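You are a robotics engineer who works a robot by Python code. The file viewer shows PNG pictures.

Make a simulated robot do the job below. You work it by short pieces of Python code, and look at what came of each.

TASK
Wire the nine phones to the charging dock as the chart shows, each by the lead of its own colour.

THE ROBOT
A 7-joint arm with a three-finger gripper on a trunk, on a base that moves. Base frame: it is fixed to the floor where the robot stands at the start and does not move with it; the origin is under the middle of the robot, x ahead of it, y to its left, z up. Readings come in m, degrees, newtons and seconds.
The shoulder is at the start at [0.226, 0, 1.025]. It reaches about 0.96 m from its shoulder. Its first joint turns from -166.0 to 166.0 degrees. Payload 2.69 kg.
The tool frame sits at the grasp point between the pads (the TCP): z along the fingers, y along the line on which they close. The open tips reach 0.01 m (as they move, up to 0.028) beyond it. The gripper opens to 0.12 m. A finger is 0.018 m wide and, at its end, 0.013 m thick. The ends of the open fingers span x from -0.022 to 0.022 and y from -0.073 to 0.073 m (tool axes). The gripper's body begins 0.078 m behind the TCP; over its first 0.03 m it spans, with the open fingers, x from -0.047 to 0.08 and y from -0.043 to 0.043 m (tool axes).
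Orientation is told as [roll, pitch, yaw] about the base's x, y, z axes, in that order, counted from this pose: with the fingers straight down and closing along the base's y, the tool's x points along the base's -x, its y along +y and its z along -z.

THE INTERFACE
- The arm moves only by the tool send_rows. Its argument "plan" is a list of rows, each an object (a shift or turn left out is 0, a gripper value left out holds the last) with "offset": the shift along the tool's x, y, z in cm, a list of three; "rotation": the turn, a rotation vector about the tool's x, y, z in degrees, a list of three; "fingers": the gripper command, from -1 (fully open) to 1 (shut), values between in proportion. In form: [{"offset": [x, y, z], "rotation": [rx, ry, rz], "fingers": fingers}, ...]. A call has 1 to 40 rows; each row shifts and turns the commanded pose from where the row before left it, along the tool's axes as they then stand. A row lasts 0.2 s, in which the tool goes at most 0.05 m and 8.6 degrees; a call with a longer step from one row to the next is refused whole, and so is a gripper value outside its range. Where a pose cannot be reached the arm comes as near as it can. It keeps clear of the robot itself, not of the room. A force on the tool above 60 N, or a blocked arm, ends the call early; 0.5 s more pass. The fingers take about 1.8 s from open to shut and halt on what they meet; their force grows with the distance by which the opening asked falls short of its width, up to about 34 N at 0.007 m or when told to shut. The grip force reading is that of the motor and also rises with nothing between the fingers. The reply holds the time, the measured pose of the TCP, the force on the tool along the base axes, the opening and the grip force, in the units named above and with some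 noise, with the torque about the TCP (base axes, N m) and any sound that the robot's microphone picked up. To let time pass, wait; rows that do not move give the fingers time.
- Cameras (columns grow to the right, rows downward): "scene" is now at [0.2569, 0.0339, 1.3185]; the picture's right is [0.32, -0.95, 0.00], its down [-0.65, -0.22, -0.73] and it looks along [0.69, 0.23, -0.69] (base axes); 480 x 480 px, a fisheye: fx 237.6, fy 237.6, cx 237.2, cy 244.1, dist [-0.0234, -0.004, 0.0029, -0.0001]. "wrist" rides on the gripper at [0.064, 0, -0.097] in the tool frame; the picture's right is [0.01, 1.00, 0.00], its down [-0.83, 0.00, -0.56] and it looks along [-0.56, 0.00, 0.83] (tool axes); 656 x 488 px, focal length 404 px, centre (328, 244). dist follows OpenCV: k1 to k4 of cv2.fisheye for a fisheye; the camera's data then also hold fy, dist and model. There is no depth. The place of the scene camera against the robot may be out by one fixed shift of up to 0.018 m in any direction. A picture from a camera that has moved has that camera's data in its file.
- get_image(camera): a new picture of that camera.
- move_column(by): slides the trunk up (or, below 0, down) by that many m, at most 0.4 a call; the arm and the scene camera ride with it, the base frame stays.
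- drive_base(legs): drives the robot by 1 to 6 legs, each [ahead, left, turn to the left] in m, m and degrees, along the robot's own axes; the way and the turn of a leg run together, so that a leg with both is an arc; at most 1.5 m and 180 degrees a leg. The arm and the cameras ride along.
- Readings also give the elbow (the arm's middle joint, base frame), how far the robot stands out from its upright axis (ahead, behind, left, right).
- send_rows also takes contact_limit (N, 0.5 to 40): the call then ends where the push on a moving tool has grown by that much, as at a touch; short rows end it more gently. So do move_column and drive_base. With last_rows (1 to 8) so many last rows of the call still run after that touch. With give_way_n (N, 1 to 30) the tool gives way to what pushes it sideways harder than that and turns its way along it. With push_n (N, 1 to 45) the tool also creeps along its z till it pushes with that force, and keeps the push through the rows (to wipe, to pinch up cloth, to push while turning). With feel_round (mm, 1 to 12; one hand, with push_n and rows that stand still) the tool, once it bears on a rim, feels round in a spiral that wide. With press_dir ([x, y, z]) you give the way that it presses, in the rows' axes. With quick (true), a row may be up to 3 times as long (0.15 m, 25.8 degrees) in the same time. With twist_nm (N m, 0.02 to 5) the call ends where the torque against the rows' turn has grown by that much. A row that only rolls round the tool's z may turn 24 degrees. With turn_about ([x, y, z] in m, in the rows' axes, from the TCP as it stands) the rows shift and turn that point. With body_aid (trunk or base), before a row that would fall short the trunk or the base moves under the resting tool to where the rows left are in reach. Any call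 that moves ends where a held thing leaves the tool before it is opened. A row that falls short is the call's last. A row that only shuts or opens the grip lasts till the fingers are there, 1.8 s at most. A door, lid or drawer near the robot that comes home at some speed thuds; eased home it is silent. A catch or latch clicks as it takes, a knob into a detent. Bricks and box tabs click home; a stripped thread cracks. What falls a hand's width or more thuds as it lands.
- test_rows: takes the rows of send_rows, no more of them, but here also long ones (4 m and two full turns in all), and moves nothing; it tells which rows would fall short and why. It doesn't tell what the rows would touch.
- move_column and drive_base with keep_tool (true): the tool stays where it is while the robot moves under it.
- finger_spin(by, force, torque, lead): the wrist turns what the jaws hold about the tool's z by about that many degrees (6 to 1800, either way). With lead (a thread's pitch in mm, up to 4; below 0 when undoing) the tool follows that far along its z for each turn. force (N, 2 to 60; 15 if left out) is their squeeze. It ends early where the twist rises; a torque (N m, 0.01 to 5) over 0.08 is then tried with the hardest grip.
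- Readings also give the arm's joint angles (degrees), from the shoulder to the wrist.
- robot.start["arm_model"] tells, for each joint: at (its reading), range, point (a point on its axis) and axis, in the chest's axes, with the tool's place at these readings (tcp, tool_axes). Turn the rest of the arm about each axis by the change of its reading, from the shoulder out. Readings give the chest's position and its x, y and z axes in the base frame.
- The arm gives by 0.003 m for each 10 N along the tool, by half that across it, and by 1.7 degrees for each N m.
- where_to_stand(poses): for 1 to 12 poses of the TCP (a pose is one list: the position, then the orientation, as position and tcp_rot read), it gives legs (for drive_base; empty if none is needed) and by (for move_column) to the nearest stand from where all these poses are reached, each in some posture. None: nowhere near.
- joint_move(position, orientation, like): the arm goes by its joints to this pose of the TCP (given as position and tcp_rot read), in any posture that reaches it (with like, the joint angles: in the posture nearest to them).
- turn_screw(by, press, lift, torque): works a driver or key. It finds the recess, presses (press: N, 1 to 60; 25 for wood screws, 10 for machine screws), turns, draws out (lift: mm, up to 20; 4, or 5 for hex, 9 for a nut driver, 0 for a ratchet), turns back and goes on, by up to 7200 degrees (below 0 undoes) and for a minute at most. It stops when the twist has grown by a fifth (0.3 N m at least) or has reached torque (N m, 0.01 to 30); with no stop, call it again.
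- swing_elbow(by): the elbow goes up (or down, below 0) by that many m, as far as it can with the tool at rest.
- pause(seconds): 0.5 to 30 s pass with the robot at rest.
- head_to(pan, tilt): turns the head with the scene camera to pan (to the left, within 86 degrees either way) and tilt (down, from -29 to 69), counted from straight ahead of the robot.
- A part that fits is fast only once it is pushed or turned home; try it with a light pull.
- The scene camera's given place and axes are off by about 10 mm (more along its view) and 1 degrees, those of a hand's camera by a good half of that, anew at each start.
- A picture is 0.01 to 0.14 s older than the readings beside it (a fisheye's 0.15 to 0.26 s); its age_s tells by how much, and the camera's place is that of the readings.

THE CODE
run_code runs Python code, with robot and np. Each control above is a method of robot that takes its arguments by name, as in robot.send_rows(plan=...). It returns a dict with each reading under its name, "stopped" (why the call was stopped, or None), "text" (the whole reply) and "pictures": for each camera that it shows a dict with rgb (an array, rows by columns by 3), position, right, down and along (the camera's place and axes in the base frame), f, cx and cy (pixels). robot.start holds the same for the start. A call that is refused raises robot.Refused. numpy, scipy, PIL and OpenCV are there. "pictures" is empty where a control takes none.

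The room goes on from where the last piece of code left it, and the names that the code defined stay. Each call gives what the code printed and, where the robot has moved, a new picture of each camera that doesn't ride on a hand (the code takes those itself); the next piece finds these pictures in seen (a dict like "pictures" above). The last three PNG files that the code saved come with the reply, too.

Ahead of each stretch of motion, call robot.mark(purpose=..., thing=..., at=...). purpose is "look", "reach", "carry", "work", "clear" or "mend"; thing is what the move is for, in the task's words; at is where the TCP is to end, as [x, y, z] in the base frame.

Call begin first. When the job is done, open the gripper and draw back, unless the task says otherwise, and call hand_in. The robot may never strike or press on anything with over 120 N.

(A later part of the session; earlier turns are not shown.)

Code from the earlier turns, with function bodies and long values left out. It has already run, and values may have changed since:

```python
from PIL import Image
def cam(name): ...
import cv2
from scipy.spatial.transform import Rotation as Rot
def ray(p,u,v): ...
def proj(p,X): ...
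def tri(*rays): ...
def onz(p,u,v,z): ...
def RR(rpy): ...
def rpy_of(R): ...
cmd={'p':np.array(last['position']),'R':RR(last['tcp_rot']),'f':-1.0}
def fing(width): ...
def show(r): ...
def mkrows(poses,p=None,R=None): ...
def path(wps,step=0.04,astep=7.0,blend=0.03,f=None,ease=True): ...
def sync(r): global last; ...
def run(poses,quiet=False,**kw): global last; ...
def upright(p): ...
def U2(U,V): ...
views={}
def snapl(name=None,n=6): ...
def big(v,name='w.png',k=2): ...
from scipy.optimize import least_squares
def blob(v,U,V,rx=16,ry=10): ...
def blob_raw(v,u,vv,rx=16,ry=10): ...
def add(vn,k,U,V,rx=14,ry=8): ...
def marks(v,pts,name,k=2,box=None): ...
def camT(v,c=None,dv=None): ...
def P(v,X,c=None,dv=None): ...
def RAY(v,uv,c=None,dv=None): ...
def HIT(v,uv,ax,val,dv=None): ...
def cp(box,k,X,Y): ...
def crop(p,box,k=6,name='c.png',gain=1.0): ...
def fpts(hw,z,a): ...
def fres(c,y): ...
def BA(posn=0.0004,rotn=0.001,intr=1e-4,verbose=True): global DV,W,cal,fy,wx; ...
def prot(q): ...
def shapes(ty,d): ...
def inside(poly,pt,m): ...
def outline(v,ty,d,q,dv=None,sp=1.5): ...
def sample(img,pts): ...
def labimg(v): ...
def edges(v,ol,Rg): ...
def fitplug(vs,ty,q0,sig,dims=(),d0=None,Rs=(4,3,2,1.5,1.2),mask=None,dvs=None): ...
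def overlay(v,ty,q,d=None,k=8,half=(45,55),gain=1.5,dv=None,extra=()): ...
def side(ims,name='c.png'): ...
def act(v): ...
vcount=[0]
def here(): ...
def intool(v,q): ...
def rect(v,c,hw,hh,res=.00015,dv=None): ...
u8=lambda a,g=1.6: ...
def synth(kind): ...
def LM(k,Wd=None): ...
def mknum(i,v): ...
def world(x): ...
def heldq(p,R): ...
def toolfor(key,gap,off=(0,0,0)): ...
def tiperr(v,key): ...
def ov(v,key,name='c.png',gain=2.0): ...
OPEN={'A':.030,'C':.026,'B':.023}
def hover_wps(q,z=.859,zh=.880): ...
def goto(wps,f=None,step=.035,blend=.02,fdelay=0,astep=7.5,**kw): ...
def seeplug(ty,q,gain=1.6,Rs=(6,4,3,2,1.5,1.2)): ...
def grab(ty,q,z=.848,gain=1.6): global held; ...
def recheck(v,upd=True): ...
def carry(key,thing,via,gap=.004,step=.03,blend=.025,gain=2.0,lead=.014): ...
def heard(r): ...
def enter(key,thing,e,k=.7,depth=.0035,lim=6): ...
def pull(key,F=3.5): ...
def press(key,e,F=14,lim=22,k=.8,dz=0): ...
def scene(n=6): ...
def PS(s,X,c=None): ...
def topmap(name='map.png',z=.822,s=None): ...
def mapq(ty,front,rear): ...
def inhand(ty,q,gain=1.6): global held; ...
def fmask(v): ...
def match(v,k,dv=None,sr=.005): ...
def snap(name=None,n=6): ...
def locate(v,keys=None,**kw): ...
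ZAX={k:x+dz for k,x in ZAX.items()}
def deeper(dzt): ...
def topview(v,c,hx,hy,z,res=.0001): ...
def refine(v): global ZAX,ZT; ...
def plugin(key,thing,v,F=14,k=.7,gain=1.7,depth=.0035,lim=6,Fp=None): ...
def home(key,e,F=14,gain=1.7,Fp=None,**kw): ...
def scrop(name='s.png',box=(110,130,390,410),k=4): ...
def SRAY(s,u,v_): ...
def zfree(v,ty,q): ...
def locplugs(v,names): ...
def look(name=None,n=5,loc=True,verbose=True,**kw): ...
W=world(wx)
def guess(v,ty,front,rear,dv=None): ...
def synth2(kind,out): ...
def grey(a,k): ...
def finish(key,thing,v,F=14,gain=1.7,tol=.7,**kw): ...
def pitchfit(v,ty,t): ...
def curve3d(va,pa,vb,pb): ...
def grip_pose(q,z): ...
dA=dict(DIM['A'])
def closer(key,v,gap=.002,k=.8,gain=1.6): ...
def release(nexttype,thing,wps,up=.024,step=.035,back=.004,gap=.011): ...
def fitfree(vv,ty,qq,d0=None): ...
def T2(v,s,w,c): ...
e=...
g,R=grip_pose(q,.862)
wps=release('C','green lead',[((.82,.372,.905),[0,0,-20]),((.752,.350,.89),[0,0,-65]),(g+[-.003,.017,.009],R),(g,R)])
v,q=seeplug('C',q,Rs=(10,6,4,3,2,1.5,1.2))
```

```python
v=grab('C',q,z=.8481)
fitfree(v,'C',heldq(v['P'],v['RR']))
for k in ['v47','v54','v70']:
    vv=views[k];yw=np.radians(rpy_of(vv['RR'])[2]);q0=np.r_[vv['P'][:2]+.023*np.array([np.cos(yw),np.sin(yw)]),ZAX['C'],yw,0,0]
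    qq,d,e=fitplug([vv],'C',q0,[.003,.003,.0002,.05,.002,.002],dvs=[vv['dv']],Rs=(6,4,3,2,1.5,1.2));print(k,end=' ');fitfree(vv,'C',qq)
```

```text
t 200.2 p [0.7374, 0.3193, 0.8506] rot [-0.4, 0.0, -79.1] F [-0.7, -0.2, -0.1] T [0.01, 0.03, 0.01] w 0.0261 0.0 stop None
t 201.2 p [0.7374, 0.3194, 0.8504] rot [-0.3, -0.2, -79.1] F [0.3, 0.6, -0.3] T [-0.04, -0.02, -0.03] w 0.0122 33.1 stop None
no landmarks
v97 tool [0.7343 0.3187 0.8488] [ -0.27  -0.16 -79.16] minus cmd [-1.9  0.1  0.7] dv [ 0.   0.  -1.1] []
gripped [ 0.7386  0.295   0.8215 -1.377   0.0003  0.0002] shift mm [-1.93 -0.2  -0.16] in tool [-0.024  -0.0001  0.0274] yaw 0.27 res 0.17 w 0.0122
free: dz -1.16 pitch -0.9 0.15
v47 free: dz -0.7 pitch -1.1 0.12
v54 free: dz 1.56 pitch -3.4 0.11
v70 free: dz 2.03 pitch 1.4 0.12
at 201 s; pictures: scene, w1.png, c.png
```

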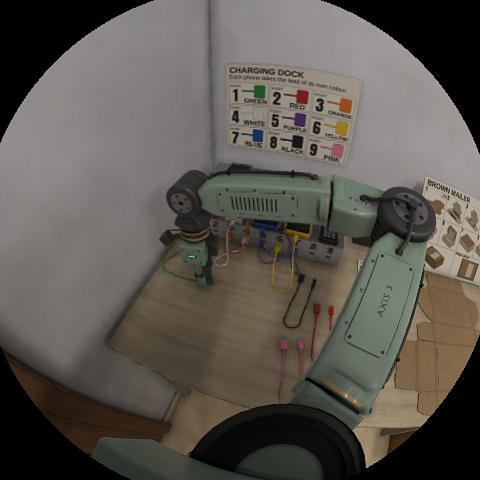

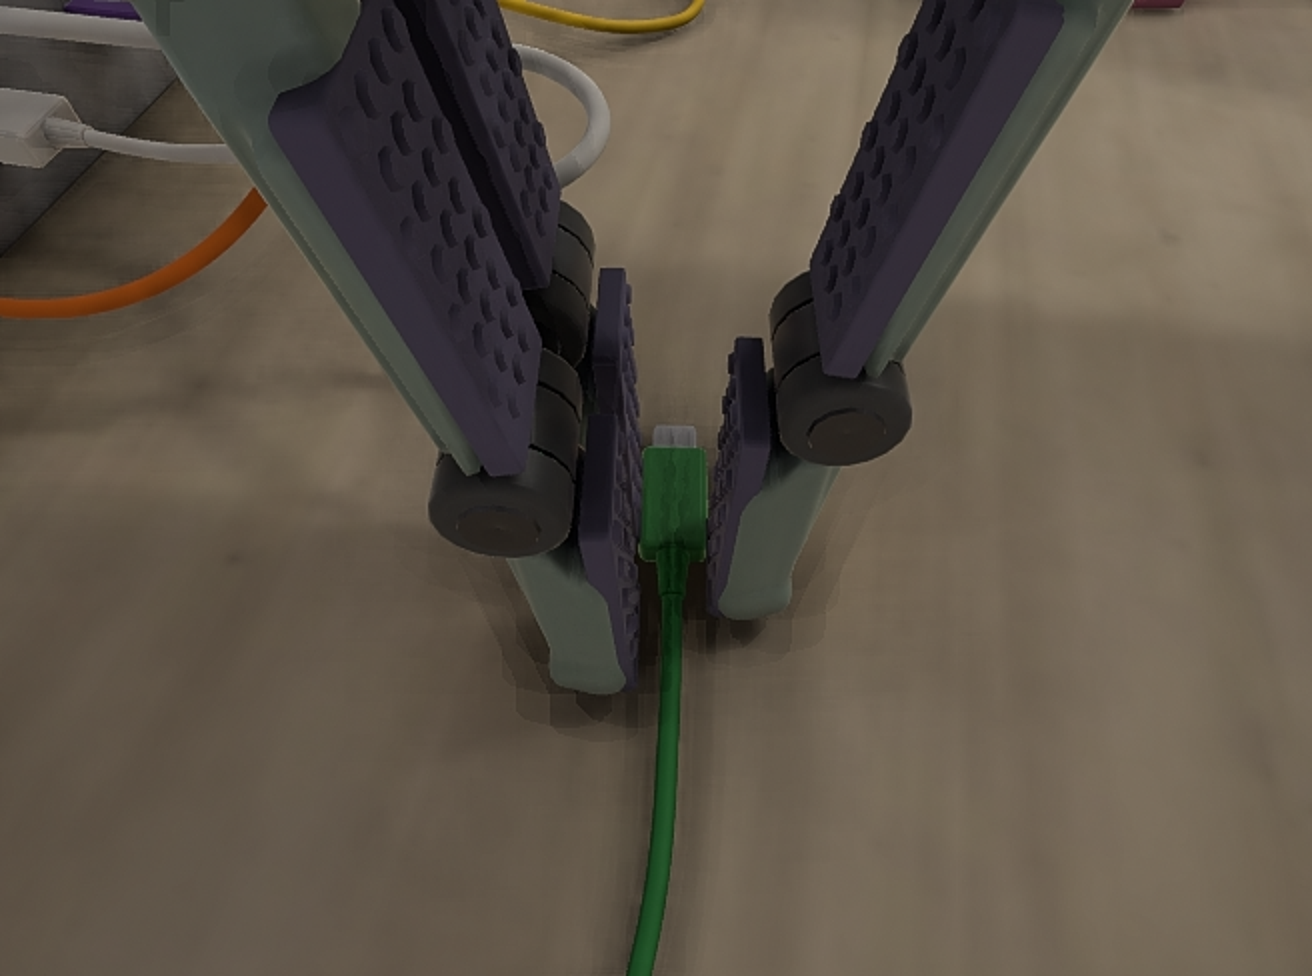

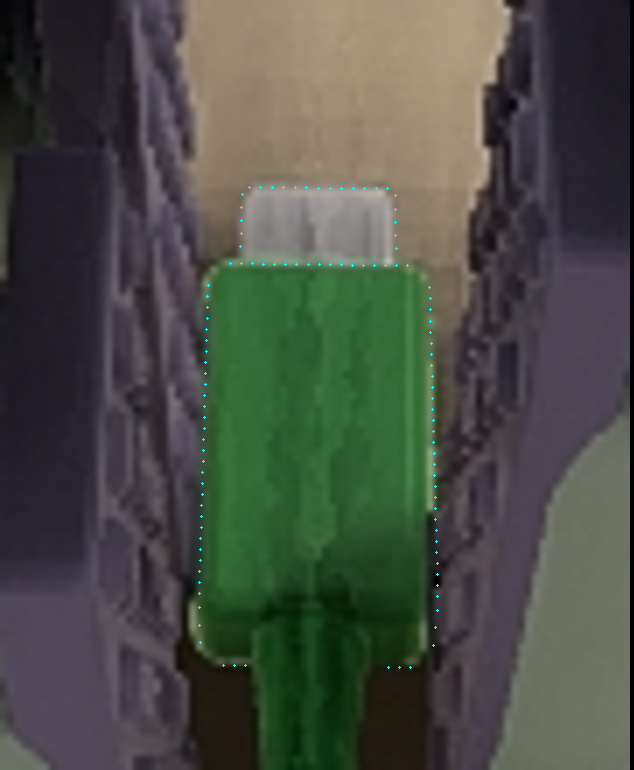

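```python
pg,Rg=toolfor('green',.004)
v=carry('green','small plug of the green lead, to the green phone',[((.731,.328,.888),[0,0,-77]),((.77,.345,.962),[0,0,-42]),((.845,.347,.995),Rg)],gap=.0045,step=.035,blend=.035,lead=.02)
scrop()
```

```text
t 205.0 p [0.9308, 0.3447, 0.99] rot [-0.2, -0.1, -0.5] F [0.0, 1.3, -0.2] T [0.0, -0.02, -0.02] w 0.0122 34.0 stop None
no landmarks
v98 tool [0.9298 0.3447 0.9888] [-0.21 -0.04 -0.5 ] minus cmd [-1.5 -0.2  0.3] dv [ 0.   0.  -0.5] []
tip - socket mm [-6.06 -0.43  0.28] plug ypr [-0.24  0.12  0.07]
in-hand shift mm [ 0.08 -0.08 -0.02] yaw -0.16 res 0.22
at 205 s; pictures: scene, w1.png, c.png, s.png
```

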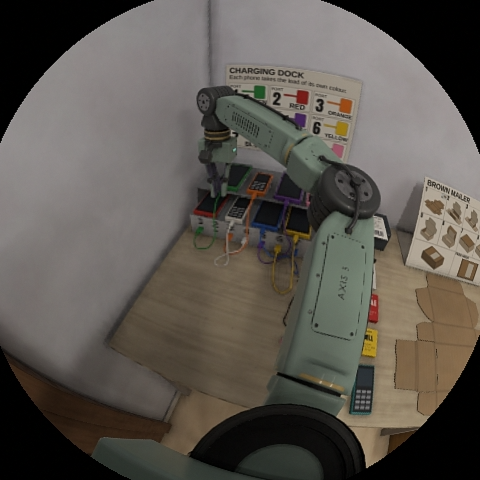

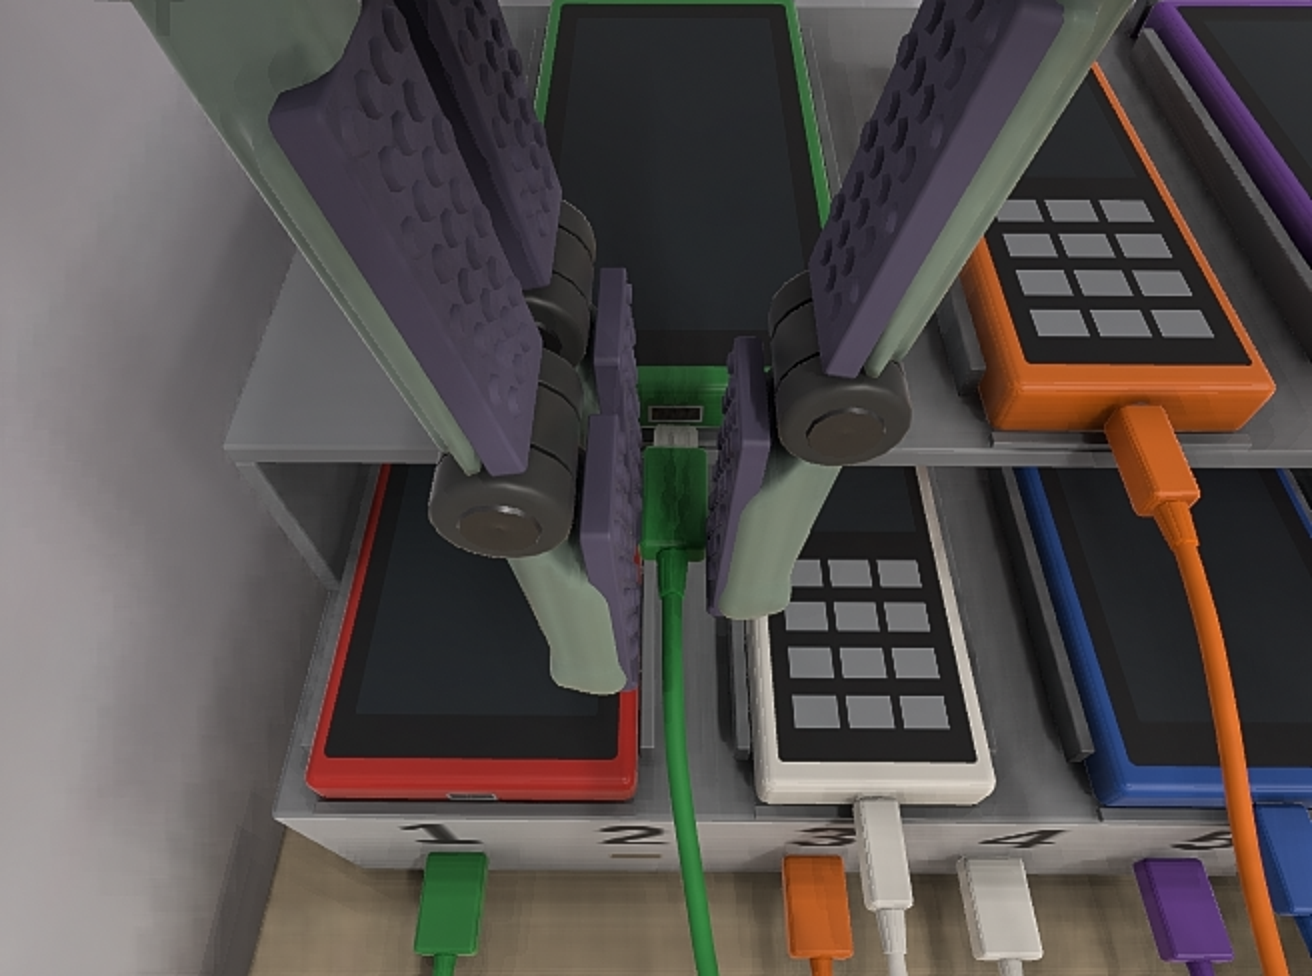

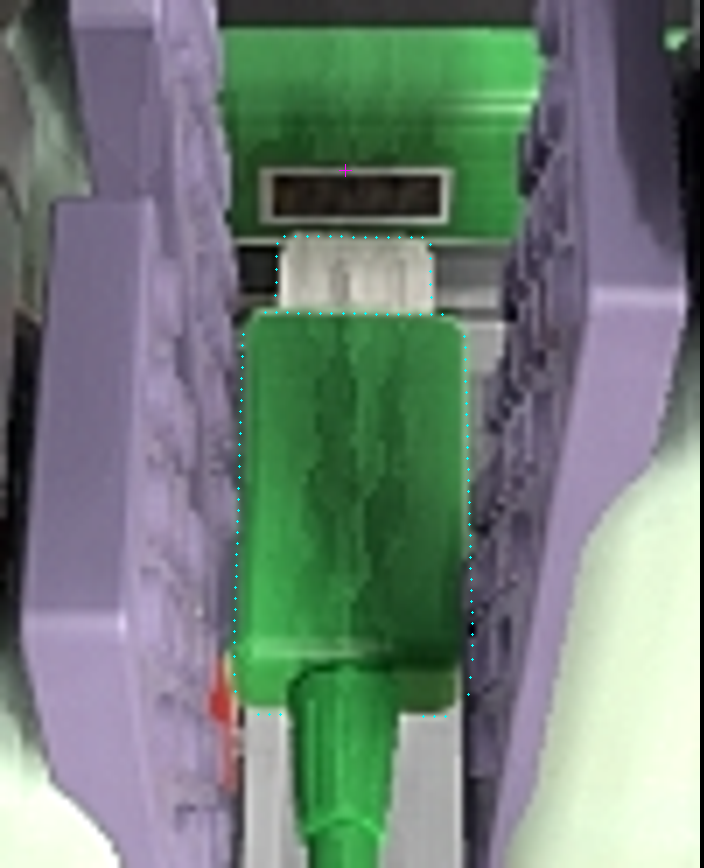

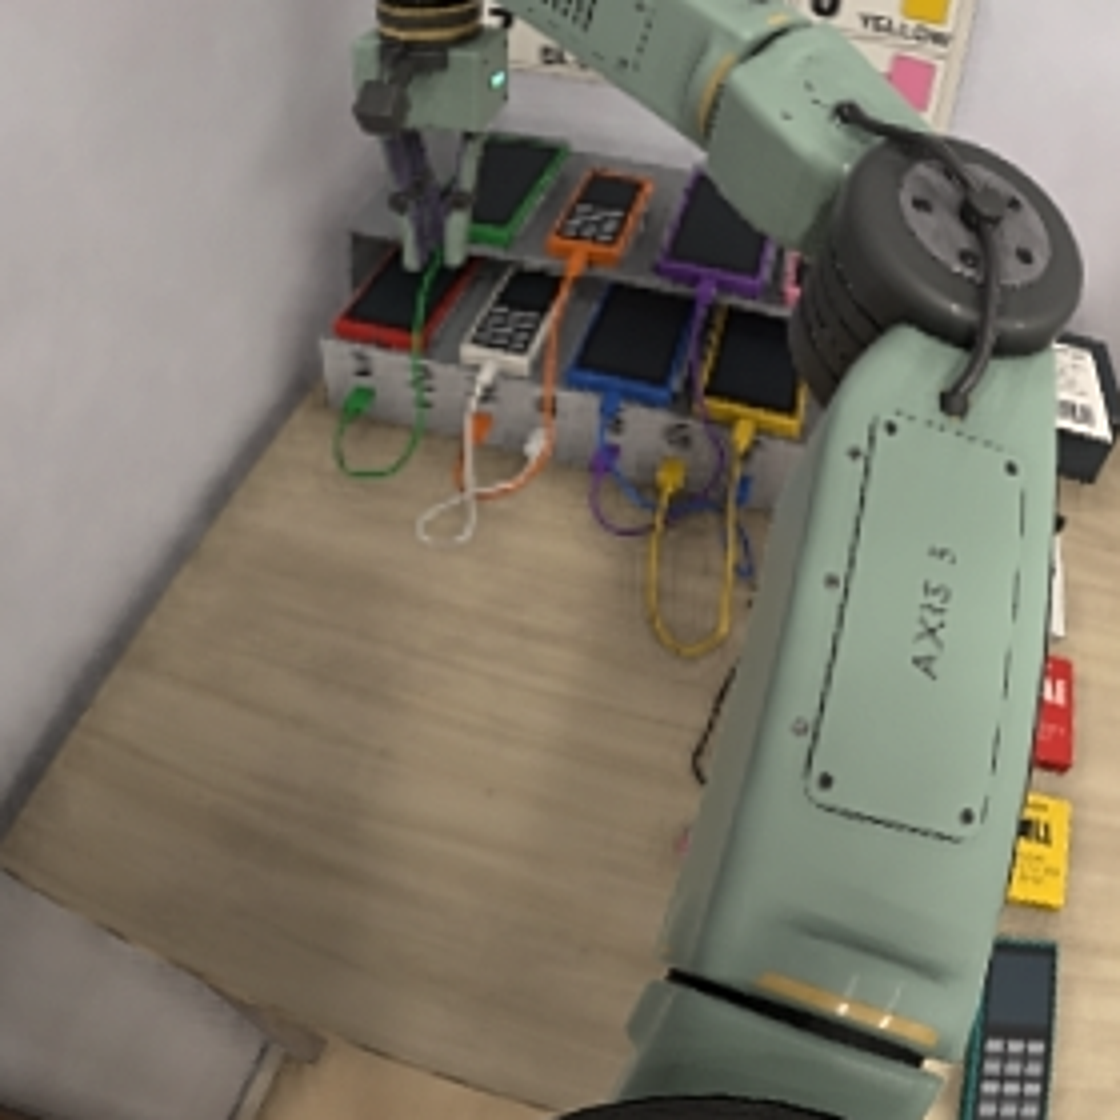

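```python
for k in ['green','red','2','n1','n2','n3']: print(k,match(v,k,None,.005),P(v,LM(k)))
def loc2(v,sock,akeys,extra={}):
    A=[];B=[];S=[]
    for k,uv in sock.items(): A.append(W[k]);B.append(uv);S.append(.25)
    for k in akeys:
        q0=np.r_[W[k],wx[4],0,0]
        qq,d,e=fitplug([v],'A',q0,[.004,.004,.00005,.01,.0005,.0005],d0=dA,dvs=[np.zeros(6)],Rs=(6,4,3,2,1.5,1.2),mask=lambda o:o[0]==0)
        c=lambda x:x[:3]-.011*prot(x)[:,0]
        A.append(c(q0));B.append(P(v,c(qq)));S.append(.7);print(' ',k,((qq-q0)[:3]*1000).round(2),round(e,2))
    S=np.array(S)[:,None]
    f=lambda x:np.r_[((P(v,np.array(A),dv=x)-np.array(B))/S).ravel(),x[:3]/.0012,x[3:]/.001]
    sol=least_squares(f,np.zeros(6),x_scale=1e-3);dv=sol.x;print('dv',(dv*1000).round(2),'res',(sol.fun[:-6].reshape(-1,2)*S).round(1).tolist())
    v['dv']=dv;p,R=act(v);dR=Rot.from_rotvec(dv[3:]).as_matrix();o=v['position']
    v['P']=o+dv[:3]+dR@(p-o);v['RR']=dR@R;cmd['p'],cmd['R']=v['P'].copy(),v['RR'].copy();print('tool',v['P'])
u0=P(v,W['green'],dv=v['dv']);ug=u0-np.array([10.5,26])/7;print(u0,ug)
loc2(v,{'green':ug},['1','3','4','5']);tiperr(v,'green');ov(v,'green',gain=1.5)
```

```text
green (array([308.8837, 286.5573]), 0.30208868381830073) [319.7247 283.8209]
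red (array([420.1251,  89.8025]), 0.6644667934808931) [421.3846  91.8369]
2 (None, 0) [339.2315  62.2929]
n1 (None, 0) [437.6935  72.9789]
n2 (None, 0) [340.4638  72.2321]
n3 (None, 0) [242.7747  71.4819]
[319.7036 284.6532] [318.2036 280.9389]
  1 [ 1.   -0.43 -0.01] 0.37
  3 [-1.13 -0.26 -0.01] 0.17
  4 [-1.15 -0.08 -0.01] 0.18
  5 [-1.13 -0.19 -0.02] 0.28
dv [0.52 0.45 1.1  0.22 0.08 1.59] res [[-0.0, 0.1], [-0.2, -3.2], [-0.1, 0.9], [0.0, 0.8], [0.7, 0.6]]
tool [0.9303 0.3453 0.9904]
tip - socket mm [-5.55  0.2   1.89] plug ypr [-0.14  0.12  0.08]
at 205 s; pictures: c.png
```

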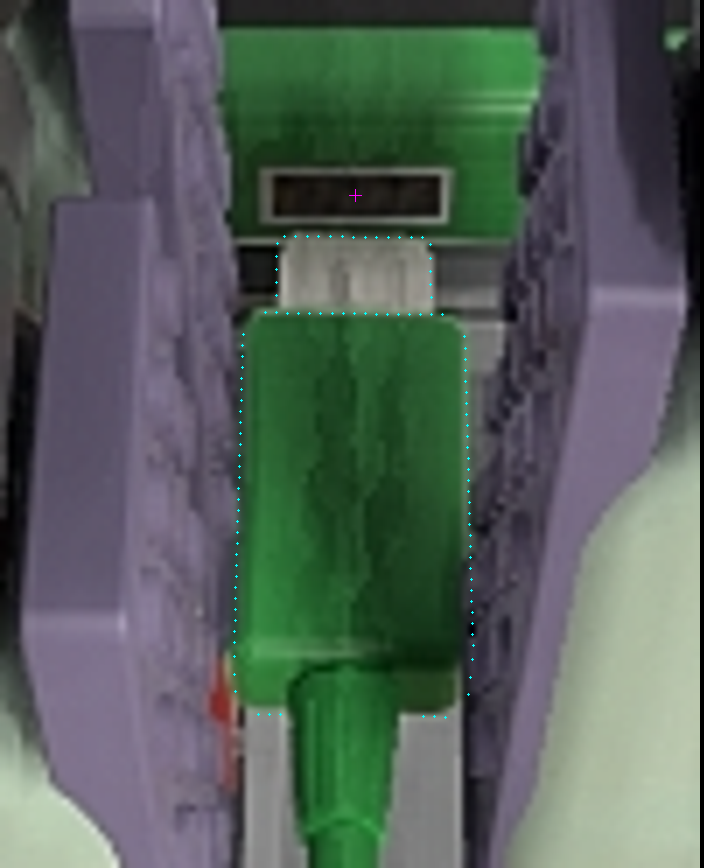

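```python
loc2(v,{'green':ug,'red':np.array([420.1,89.8])},['3','4','5']);tiperr(v,'green')
for k in ['v48','v49','v50','v51','v52']: print(k,views[k]['p'].round(4),views[k]['P'].round(4),list(views[k]['got']))
print(v['p'])
```

```text
3 [-1.13 -0.26 -0.01] 0.17
  4 [-1.15 -0.08 -0.01] 0.18
  5 [-1.13 -0.19 -0.02] 0.28
dv [ 0.74  0.54  0.77 -0.13 -0.29  0.76] res [[0.0, 0.1], [-0.0, -0.2], [-0.2, 0.4], [-0.2, 0.4], [0.3, 0.2]]
tool [0.9305 0.3453 0.9901]
tip - socket mm [-5.28  0.17  1.58] plug ypr [-0.19  0.1   0.06]
v48 [0.9321 0.1638 0.9886] [0.9317 0.1632 0.9887] ['7', '8', 'pink', 'n8', 'n9']
v49 [0.9347 0.1647 0.9868] [0.934  0.164  0.9883] ['7', '8', 'pink', 'n8', 'n9']
v50 [0.9384 0.1643 0.9884] [0.9386 0.164  0.9882] ['7', '8', 'pink']
v51 [0.9435 0.1637 0.9873] [0.9439 0.164  0.9878] ['7', 'pink']
v52 [0.9423 0.1638 0.9886] [0.9431 0.1639 0.9889] ['7', 'pink']
[0.9298 0.3447 0.9893]
at 205 s; pictures: none, as the robot has not moved
```

```python
X,rr=tri(RAY(views['v80'],U2(128,327),dv=views['v80']['dv']),RAY(v,U2(793,728),dv=v['dv']));print(X,rr);zk=X[2]
def mkref(v,pts):
    return dict(v=v,X=np.array([HIT(v,U2(U,V),2,z,v['dv']) for U,V,z in pts]))
def track(v,ref,verbose=True):
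    a=cv2.cvtColor(np.clip(ref['v']['rgb'],0,255).astype(np.uint8),cv2.COLOR_RGB2GRAY);b=cv2.cvtColor(np.clip(v['rgb'],0,255).astype(np.uint8),cv2.COLOR_RGB2GRAY)
    b=np.clip(b*(a.mean()/b.mean()),0,255).astype(np.uint8)
    X=ref['X'];u0=P(ref['v'],X,dv=ref['v']['dv']);u1=P(v,X,dv=np.zeros(6))
    n,st,er=cv2.calcOpticalFlowPyrLK(a,b,(u0-.5).astype(np.float32),(u1-.5).astype(np.float32).copy(),winSize=(17,17),maxLevel=1,flags=cv2.OPTFLOW_USE_INITIAL_FLOW,criteria=(3,50,.001))
    n=n+.5;ok=(st.ravel()>0)&(n[:,0]>9)&(n[:,0]<647)&(n[:,1]>9)&(n[:,1]<479)
    f=lambda x:np.r_[((P(v,X[ok],dv=x)-n[ok])/.25).ravel(),x[:3]/.0012,(x[3:]-ref['v']['dv'][3:])/.001]
    sol=least_squares(f,np.zeros(6),x_scale=1e-3,loss='soft_l1',f_scale=1.5);dv=sol.x
    if verbose: print('track dv',(dv*1000).round(2),'n',ok.sum(),'res',np.abs(P(v,X[ok],dv=dv)-n[ok]).max(1).round(1))
    v['dv']=dv;p,R=act(v);dR=Rot.from_rotvec(dv[3:]).as_matrix();o=v['position']
    v['P']=o+dv[:3]+dR@(p-o);v['RR']=dR@R;v['got']={'track':0,'t2':0}
REF=None
def look(name=None,n=5,loc=True,verbose=True,**kw):
    vcount[0]+=1;name=name or 'v%d'%vcount[0]
    v=snap(name,n);v['name']=name;p,R=act(v);v['p'],v['R']=p,R;v['dv']=np.zeros(6);v['P'],v['RR']=p,R;v['got']={}
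    if REF is not None and np.linalg.norm(p-REF['v']['P'])<.02: track(v,REF)
    elif loc: locate(v,verbose=False,**kw)
    if len(v['got'])<2 and abs(cmd['p'][2]-p[2])<.004:
        v['dv']=np.zeros(6);v['dv'][2]=.6*(cmd['p'][2]-p[2]);v['P']=p+v['dv'][:3];v['RR']=R
    if verbose: print(name,'tool',v['P'],rpy_of(v['RR']).round(2),'minus cmd',((v['P']-cmd['p'])*1000).round(1),'dv',(v['dv'][:3]*1000).round(1),list(v['got']))
    cmd['p']=v['P'].copy();cmd['R']=v['RR'].copy()
    return v
zo=zk+.0654
REF=mkref(v,[(1087,303,zo),(1148,303,zo),(1075,265,zo),(1135,265,zo),(1062,228,zo),(1118,228,zo),(1213,336,zo),(1030,364,zo),(1257,366,zo),
 (843,688,zk),(895,688,zk),(838,640,zk),(888,640,zk),(878,594,zk),(778,758,zk),(972,760,zk),(326,756,zk-.001),(617,757,zk-.001),(228,446,.9555),(428,856,.8504),(787,858,.8504),(1142,862,.8504)])
v=closer('green',v,gap=.002,k=.85,gain=1.5)
```

```text
[0.9219 0.3169 0.9034] [0.0, 0.0]
tip - socket mm [-5.28  0.17  1.58] plug ypr [-0.19  0.1   0.06]
t 205.9 p [0.9337, 0.3466, 0.9897] rot [-0.2, 0.0, -0.5] F [-0.8, -0.5, -1.4] T [0.0, 0.04, -0.02] w 0.0122 33.4 stop None
track dv [-0.36  0.9   1.03 -0.93  0.75  1.43] n 22 res [0.1 0.1 0.1 0.  0.1 0.1 0.2 0.1 0.1 0.2 0.1 0.  0.  0.1 0.1 0.1 0.2 0.1 0.4 0.6 0.3 0.3]
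v99 tool [0.9341 0.3457 0.989 ] [-0.2   0.06 -0.47] minus cmd [0.3 0.6 0.2] dv [-0.4  0.9  1. ] ['track', 't2']
tip - socket mm [-1.74  0.65  0.35] plug ypr [-0.2   0.22  0.07]
at 206 s; pictures: scene, c.png
```

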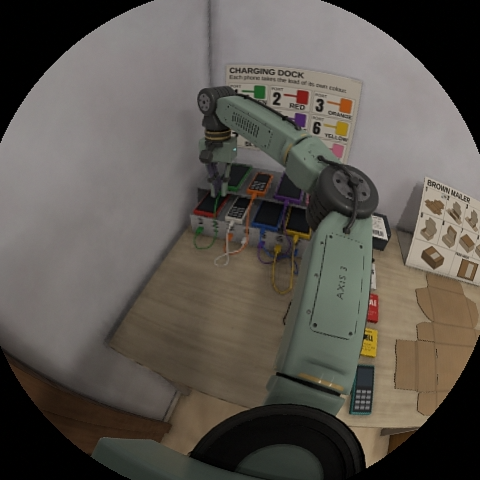

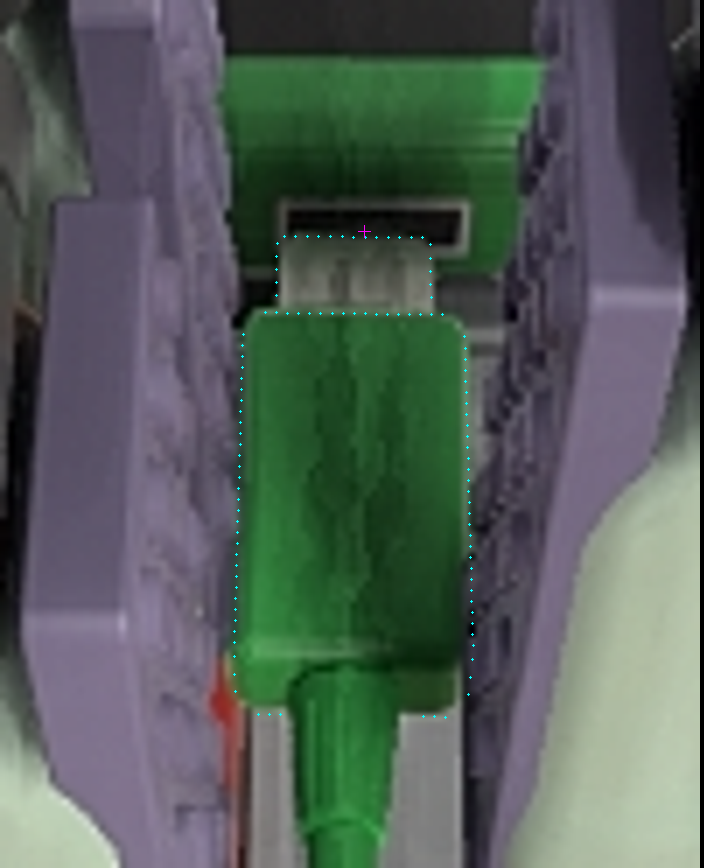

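```python
R2=mkref(REF['v'],[(652,409,.9635),(700,409,.9635),(680,367,.9675),(562,12,.9675),(787,10,.9675),(1087,303,zo),(1030,364,zo),(993,436,.957),(778,758,zk),(617,757,zk-.001),(326,756,zk-.001),(228,446,.9555)])
a=cv2.cvtColor(np.clip(REF['v']['rgb'],0,255).astype(np.uint8),cv2.COLOR_RGB2GRAY);b=cv2.cvtColor(np.clip(v['rgb'],0,255).astype(np.uint8),cv2.COLOR_RGB2GRAY)
u0=P(REF['v'],R2['X'],dv=REF['v']['dv']);u1=P(v,R2['X'],dv=v['dv'])
n,st,er=cv2.calcOpticalFlowPyrLK(a,b,(u0-.5).astype(np.float32),(u1-.5).astype(np.float32).copy(),winSize=(7,7),maxLevel=0,flags=cv2.OPTFLOW_USE_INITIAL_FLOW,criteria=(3,50,.001))
print(np.c_[u0,n+.5-u0,u1-u0].round(2))
print(P(REF['v'],W['green'],dv=REF['v']['dv']),P(v,W['green'],dv=v['dv']))
A_=[cv2.resize(u8(upright(x)[170:260,300:380].astype(float),1.5),None,fx=9,fy=9,interpolation=cv2.INTER_CUBIC) for x in(REF['v'],v)]
Image.fromarray(np.hstack(A_)).save('c.png');big(v,'w1.png')
```

```text
[[329.75 283.25  -2.26  -4.84  -1.12  -5.08]
 [305.75 283.25  -2.87  -4.72  -1.58  -5.07]
 [315.75 304.25  -0.42  -4.43  -1.38  -4.63]
 [374.75 481.75   0.01  -1.44  -0.07  -0.28]
 [262.25 482.75  -1.71   0.02  -1.63  -0.21]
 [112.25 336.25  -4.98  -3.75  -5.12  -3.68]
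 [140.75 305.75  -5.02  -4.67  -4.84  -4.59]
 [159.25 269.75  -4.15  -4.83  -4.32  -5.12]
 [266.75 108.75  -2.02  -7.13  -2.07  -7.21]
 [347.25 109.25  -0.73  -7.13  -0.76  -7.17]
 [492.75 109.75   1.58  -6.99   1.58  -7.19]
 [541.75 264.75   3.71  -5.14   2.87  -5.31]]
[318.2432 281.0071] [316.9201 275.9753]
at 206 s; pictures: c.png, w1.png
```

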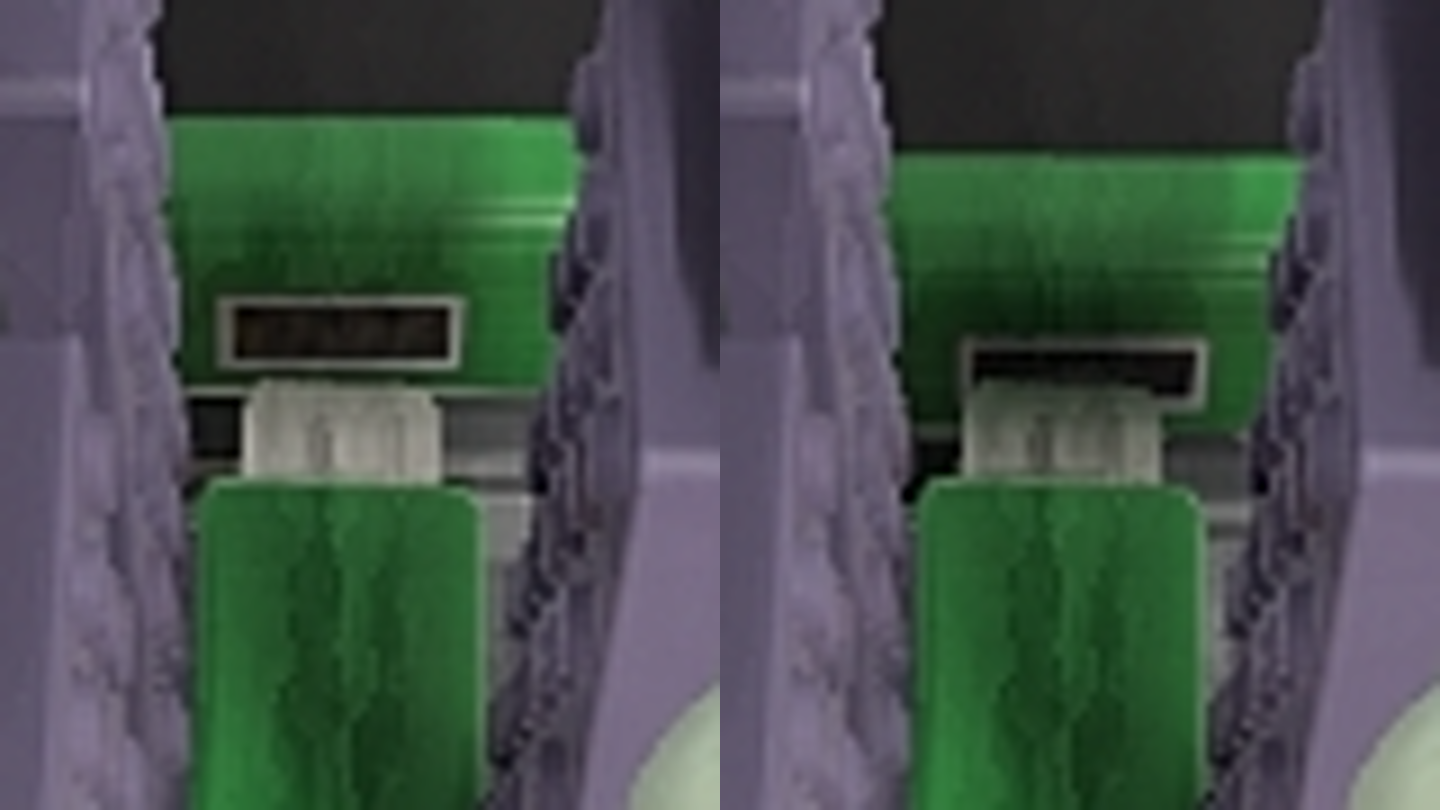

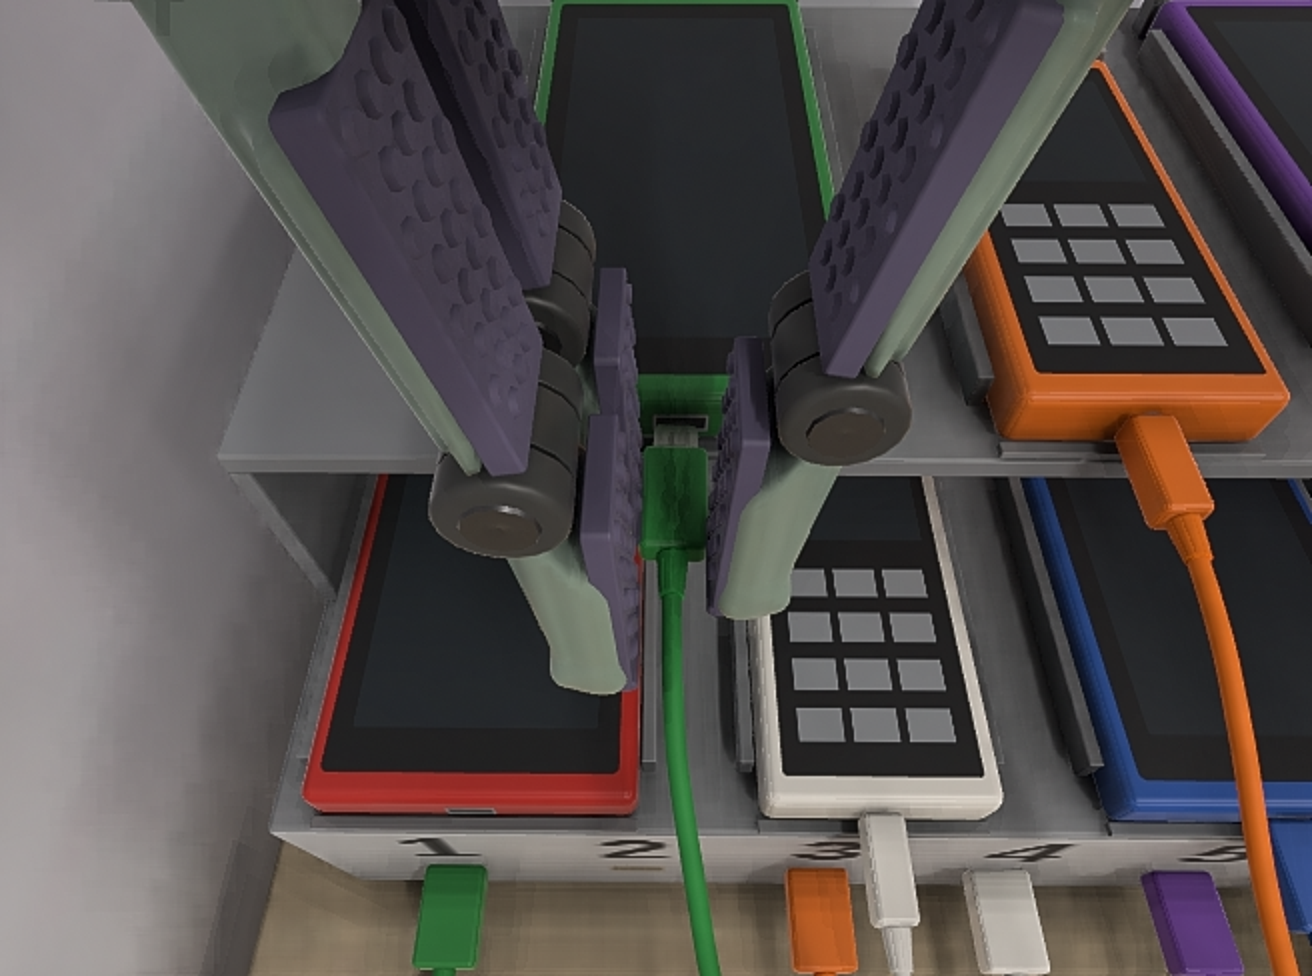

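```python
v2=look(n=8);tiperr(v2,'green')
A_=[cv2.resize(u8(upright(x)[170:260,300:380].astype(float),1.5),None,fx=9,fy=9,interpolation=cv2.INTER_CUBIC) for x in(v,v2)]
Image.fromarray(np.hstack(A_)).save('c.png')
def g_(x): return cv2.cvtColor(np.clip(upright(x),0,255).astype(np.uint8),cv2.COLOR_RGB2GRAY).astype(float)
A_=[cv2.resize(u8(upright(x)[0:70,260:430].astype(float),1.5),None,fx=7,fy=7,interpolation=cv2.INTER_CUBIC) for x in(REF['v'],v)]
Image.fromarray(np.vstack(A_)).save('c2.png')
for x in (REF['v'],v,v2):
    G=g_(x);j=204 if x is REF['v'] else 209
    print(G[j:j+1,320:358].round().astype(int).tolist())
```

```text
track dv [-0.35  0.91  1.03 -0.96  0.77  1.41] n 22 res [0.1 0.1 0.1 0.  0.1 0.1 0.1 0.1 0.1 0.2 0.1 0.  0.  0.1 0.1 0.1 0.2 0.1 0.4 0.5 0.3 0.3]
v100 tool [0.9341 0.3457 0.989 ] [-0.2   0.06 -0.47] minus cmd [0. 0. 0.] dv [-0.4  0.9  1. ] ['track', 't2']
tip - socket mm [-1.74  0.65  0.35] plug ypr [-0.2   0.22  0.07]
[[25, 31, 25, 25, 51, 51, 14, 5, 9, 13, 12, 14, 15, 17, 15, 15, 16, 13, 19, 17, 17, 13, 12, 8, 14, 17, 16, 17, 16, 19, 76, 60, 39, 42, 47, 50, 50, 52]]
[[23, 24, 24, 22, 21, 19, 29, 46, 11, 3, 6, 4, 5, 3, 1, 9, 3, 4, 3, 6, 2, 5, 2, 7, 7, 12, 9, 11, 12, 12, 13, 12, 18, 79, 46, 40, 42, 43]]
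[[25, 26, 26, 24, 23, 20, 31, 48, 12, 4, 8, 5, 5, 3, 2, 10, 5, 5, 3, 6, 3, 6, 2, 8, 7, 12, 10, 12, 13, 14, 15, 14, 21, 83, 48, 43, 46, 46]]
at 206 s; pictures: c.png, c2.png
```

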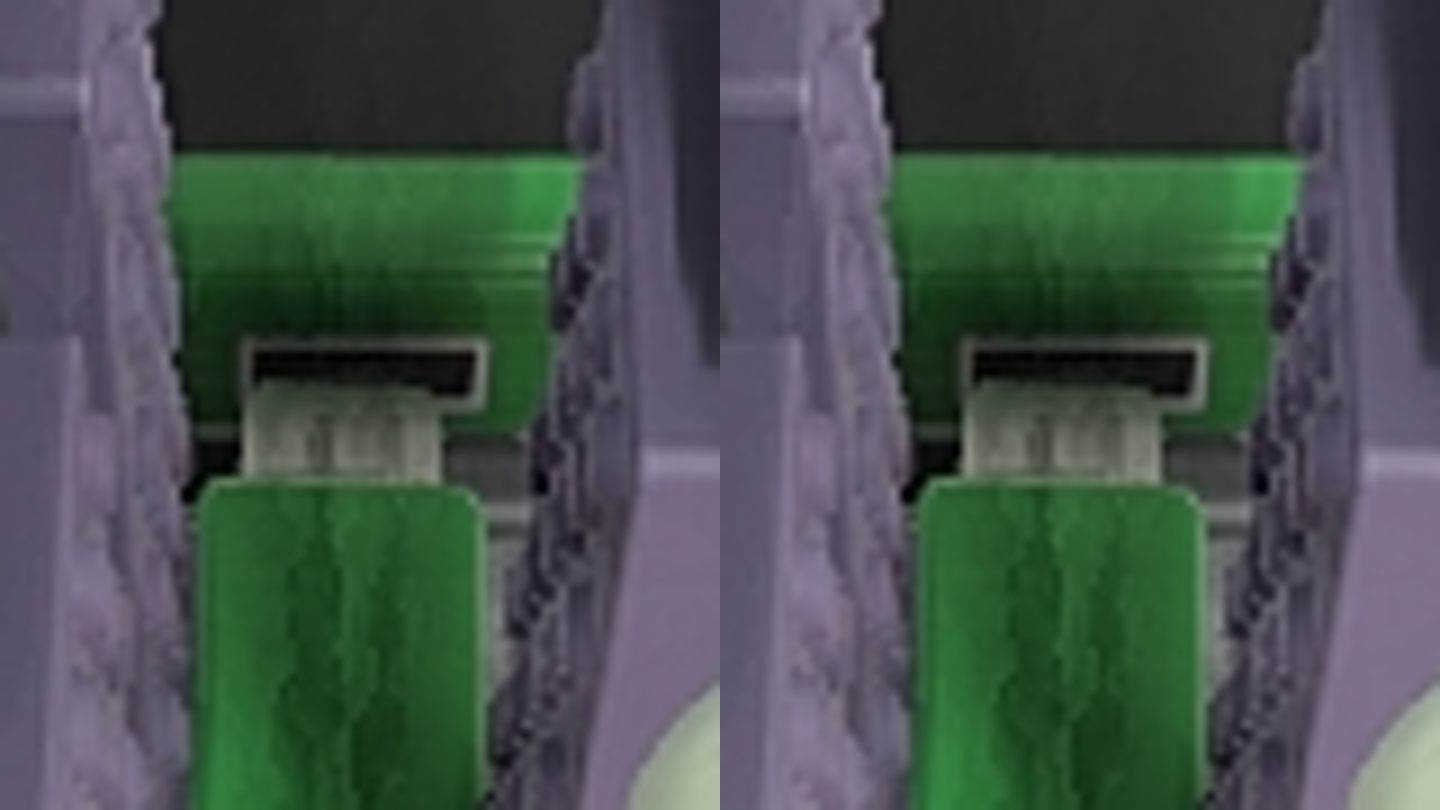

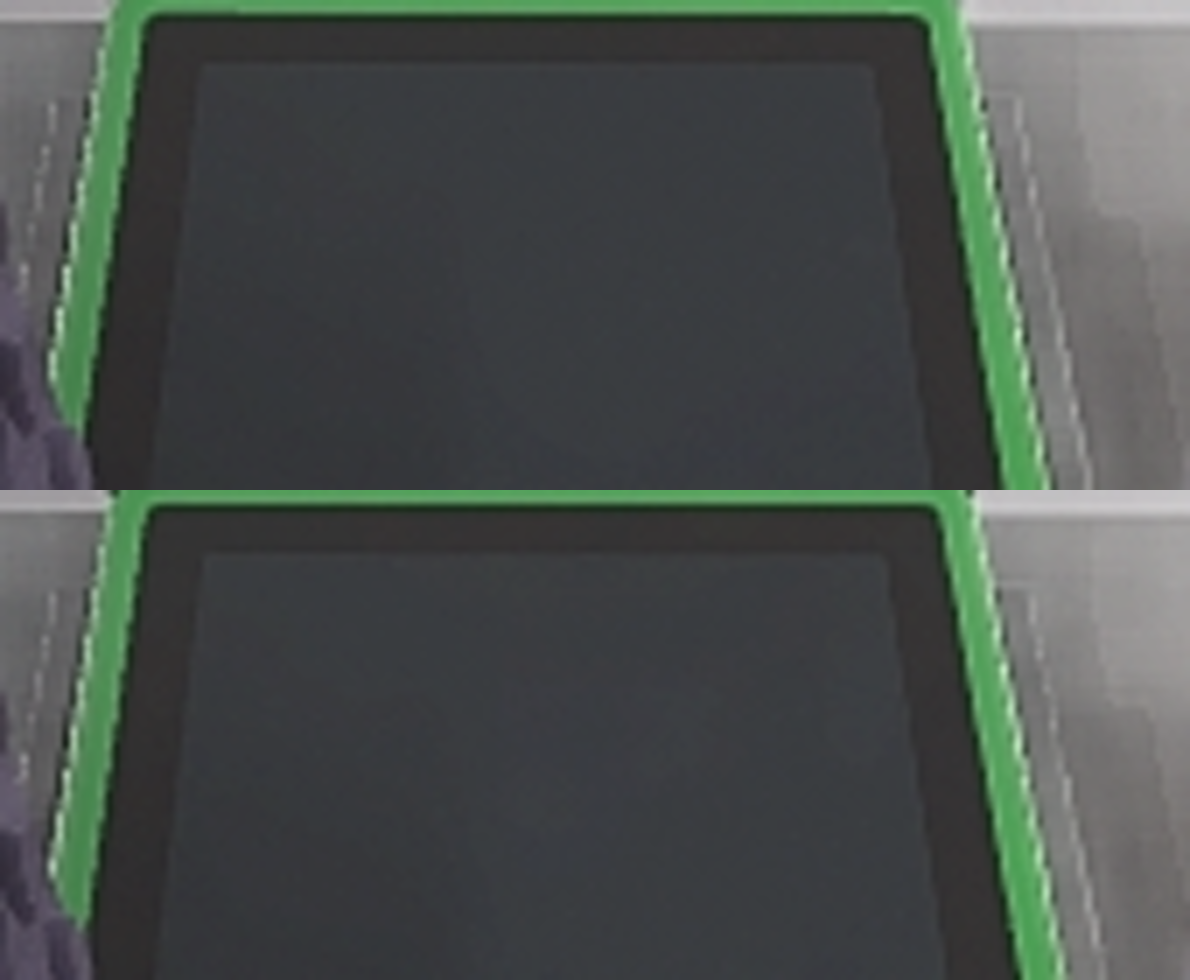

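```python
W['green'][1]-=.00055;W['green'][0]+=.0001
v=closer('green',v2,gap=.0018,k=.85,gain=1.5)
```

```text
tip - socket mm [-1.84  1.2   0.35] plug ypr [-0.2   0.22  0.07]
t 206.4 p [0.9339, 0.3443, 0.989] rot [-0.1, -0.1, -0.5] F [0.1, 0.8, 0.8] T [0.01, 0.04, 0.02] w 0.0122 34.1 stop None
track dv [ 0.22  0.43  1.05 -1.06  1.95 -1.92] n 22 res [0.1 0.1 0.1 0.1 0.  0.  0.2 0.2 0.  0.2 0.  0.1 0.1 0.  0.  0.2 0.1 0.2 0.4 0.  0.1 0.3]
v101 tool [0.9342 0.3453 0.9889] [-0.16 -0.01 -0.45] minus cmd [0.1 0.5 0.2] dv [0.2 0.4 1. ] ['track', 't2']
tip - socket mm [-1.7   0.75  0.3 ] plug ypr [-0.18  0.15  0.11]
at 206 s; pictures: scene, c.png
```

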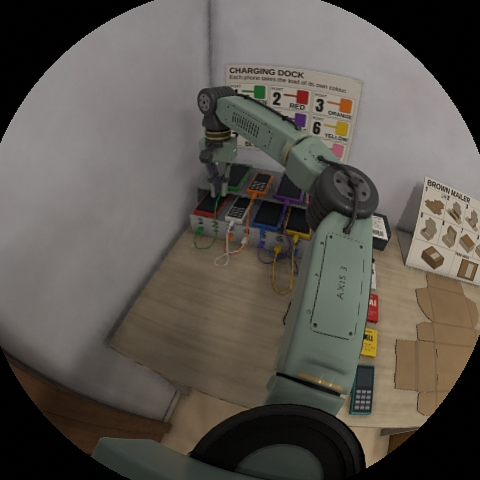

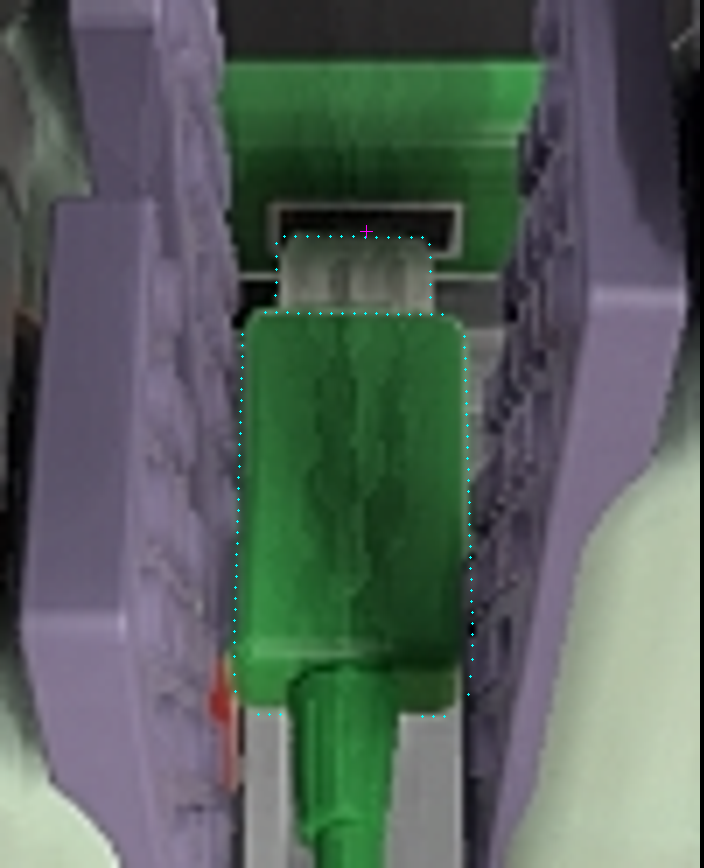

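```python
v,e=plugin('green','small plug of the green lead, into the green phone',v,F=13,k=.85,depth=.004,gain=1.5);big(v,'w1.png')
```

```text
tip - socket mm [-1.7   0.75  0.3 ] plug ypr [-0.18  0.15  0.11]
t 207.9 p [0.9376, 0.3445, 0.9899] rot [-0.1, 0.0, -0.5] F [-1.6, 0.3, -0.3] T [0.02, 0.01, -0.01] w 0.0122 34.0 stop stopped in row 4: the force on the tool changed by as much as was asked; the commanded pose now lies on the row's line, as far along as the tool got
[]
track dv [ 0.71  0.42  1.11 -0.31  1.04 -1.05] n 22 res [0.1 0.  0.1 0.1 0.  0.1 0.2 0.1 0.1 0.2 0.1 0.2 0.1 0.1 0.  0.  0.  0.1 0.4 0.4 0.1 0.2]
v102 tool [0.9374 0.3441 0.9889] [-0.13  0.01 -0.44] minus cmd [-0.2 -0.4 -1. ] dv [0.7 0.4 1.1] ['track', 't2']
tip - socket mm [ 1.44 -0.38  0.32] plug ypr [-0.17  0.17  0.15]
t 209.2 p [0.9429, 0.3451, 0.9881] rot [-0.3, 0.4, -0.1] F [-13.5, 0.2, -0.3] T [-0.01, 0.28, 0.03] w 0.0122 34.0 stop None
['heard: snap'] None
track dv [ 1.05  1.33 -0.47 -0.11  4.   -2.79] n 22 res [0.1 0.  0.1 0.2 0.1 0.  0.4 0.3 0.3 0.3 0.1 0.1 0.  0.1 0.1 0.2 0.3 0.5 0.4 0.4 0.4 0.5]
v103 tool [0.9425 0.345  0.9891] [-0.26  0.56 -0.28] minus cmd [-4.4  0.6  0.2] dv [ 1.   1.3 -0.5] ['track', 't2']
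tip - socket mm [6.27 0.53 0.23] plug ypr [-0.01  0.72  0.02]
t 210.1 p [0.9416, 0.3438, 0.9883] rot [-0.2, -0.5, 0.1] F [1.1, 3.1, -0.3] T [0.08, -0.02, 0.12] w 0.0122 34.4 stop None
[] [0.75, 2.66, -0.66]
track dv [ 0.15 -0.31 -0.35 -1.23 -0.33  0.11] n 22 res [0.1 0.  0.1 0.2 0.1 0.1 0.3 0.2 0.1 0.2 0.  0.1 0.1 0.1 0.1 0.2 0.1 0.4 0.5 0.3 0.2 0.3]
v104 tool [0.9419 0.3442 0.9887] [-0.2  -0.45 -0.05] minus cmd [ 5.9 -0.8 -0.4] dv [ 0.2 -0.3 -0.4] ['track', 't2']
tip - socket mm [ 6.17 -0.13  0.32] plug ypr [ 0.22 -0.29  0.07]
HOME
at 210 s; pictures: scene, c.png, w1.png
```

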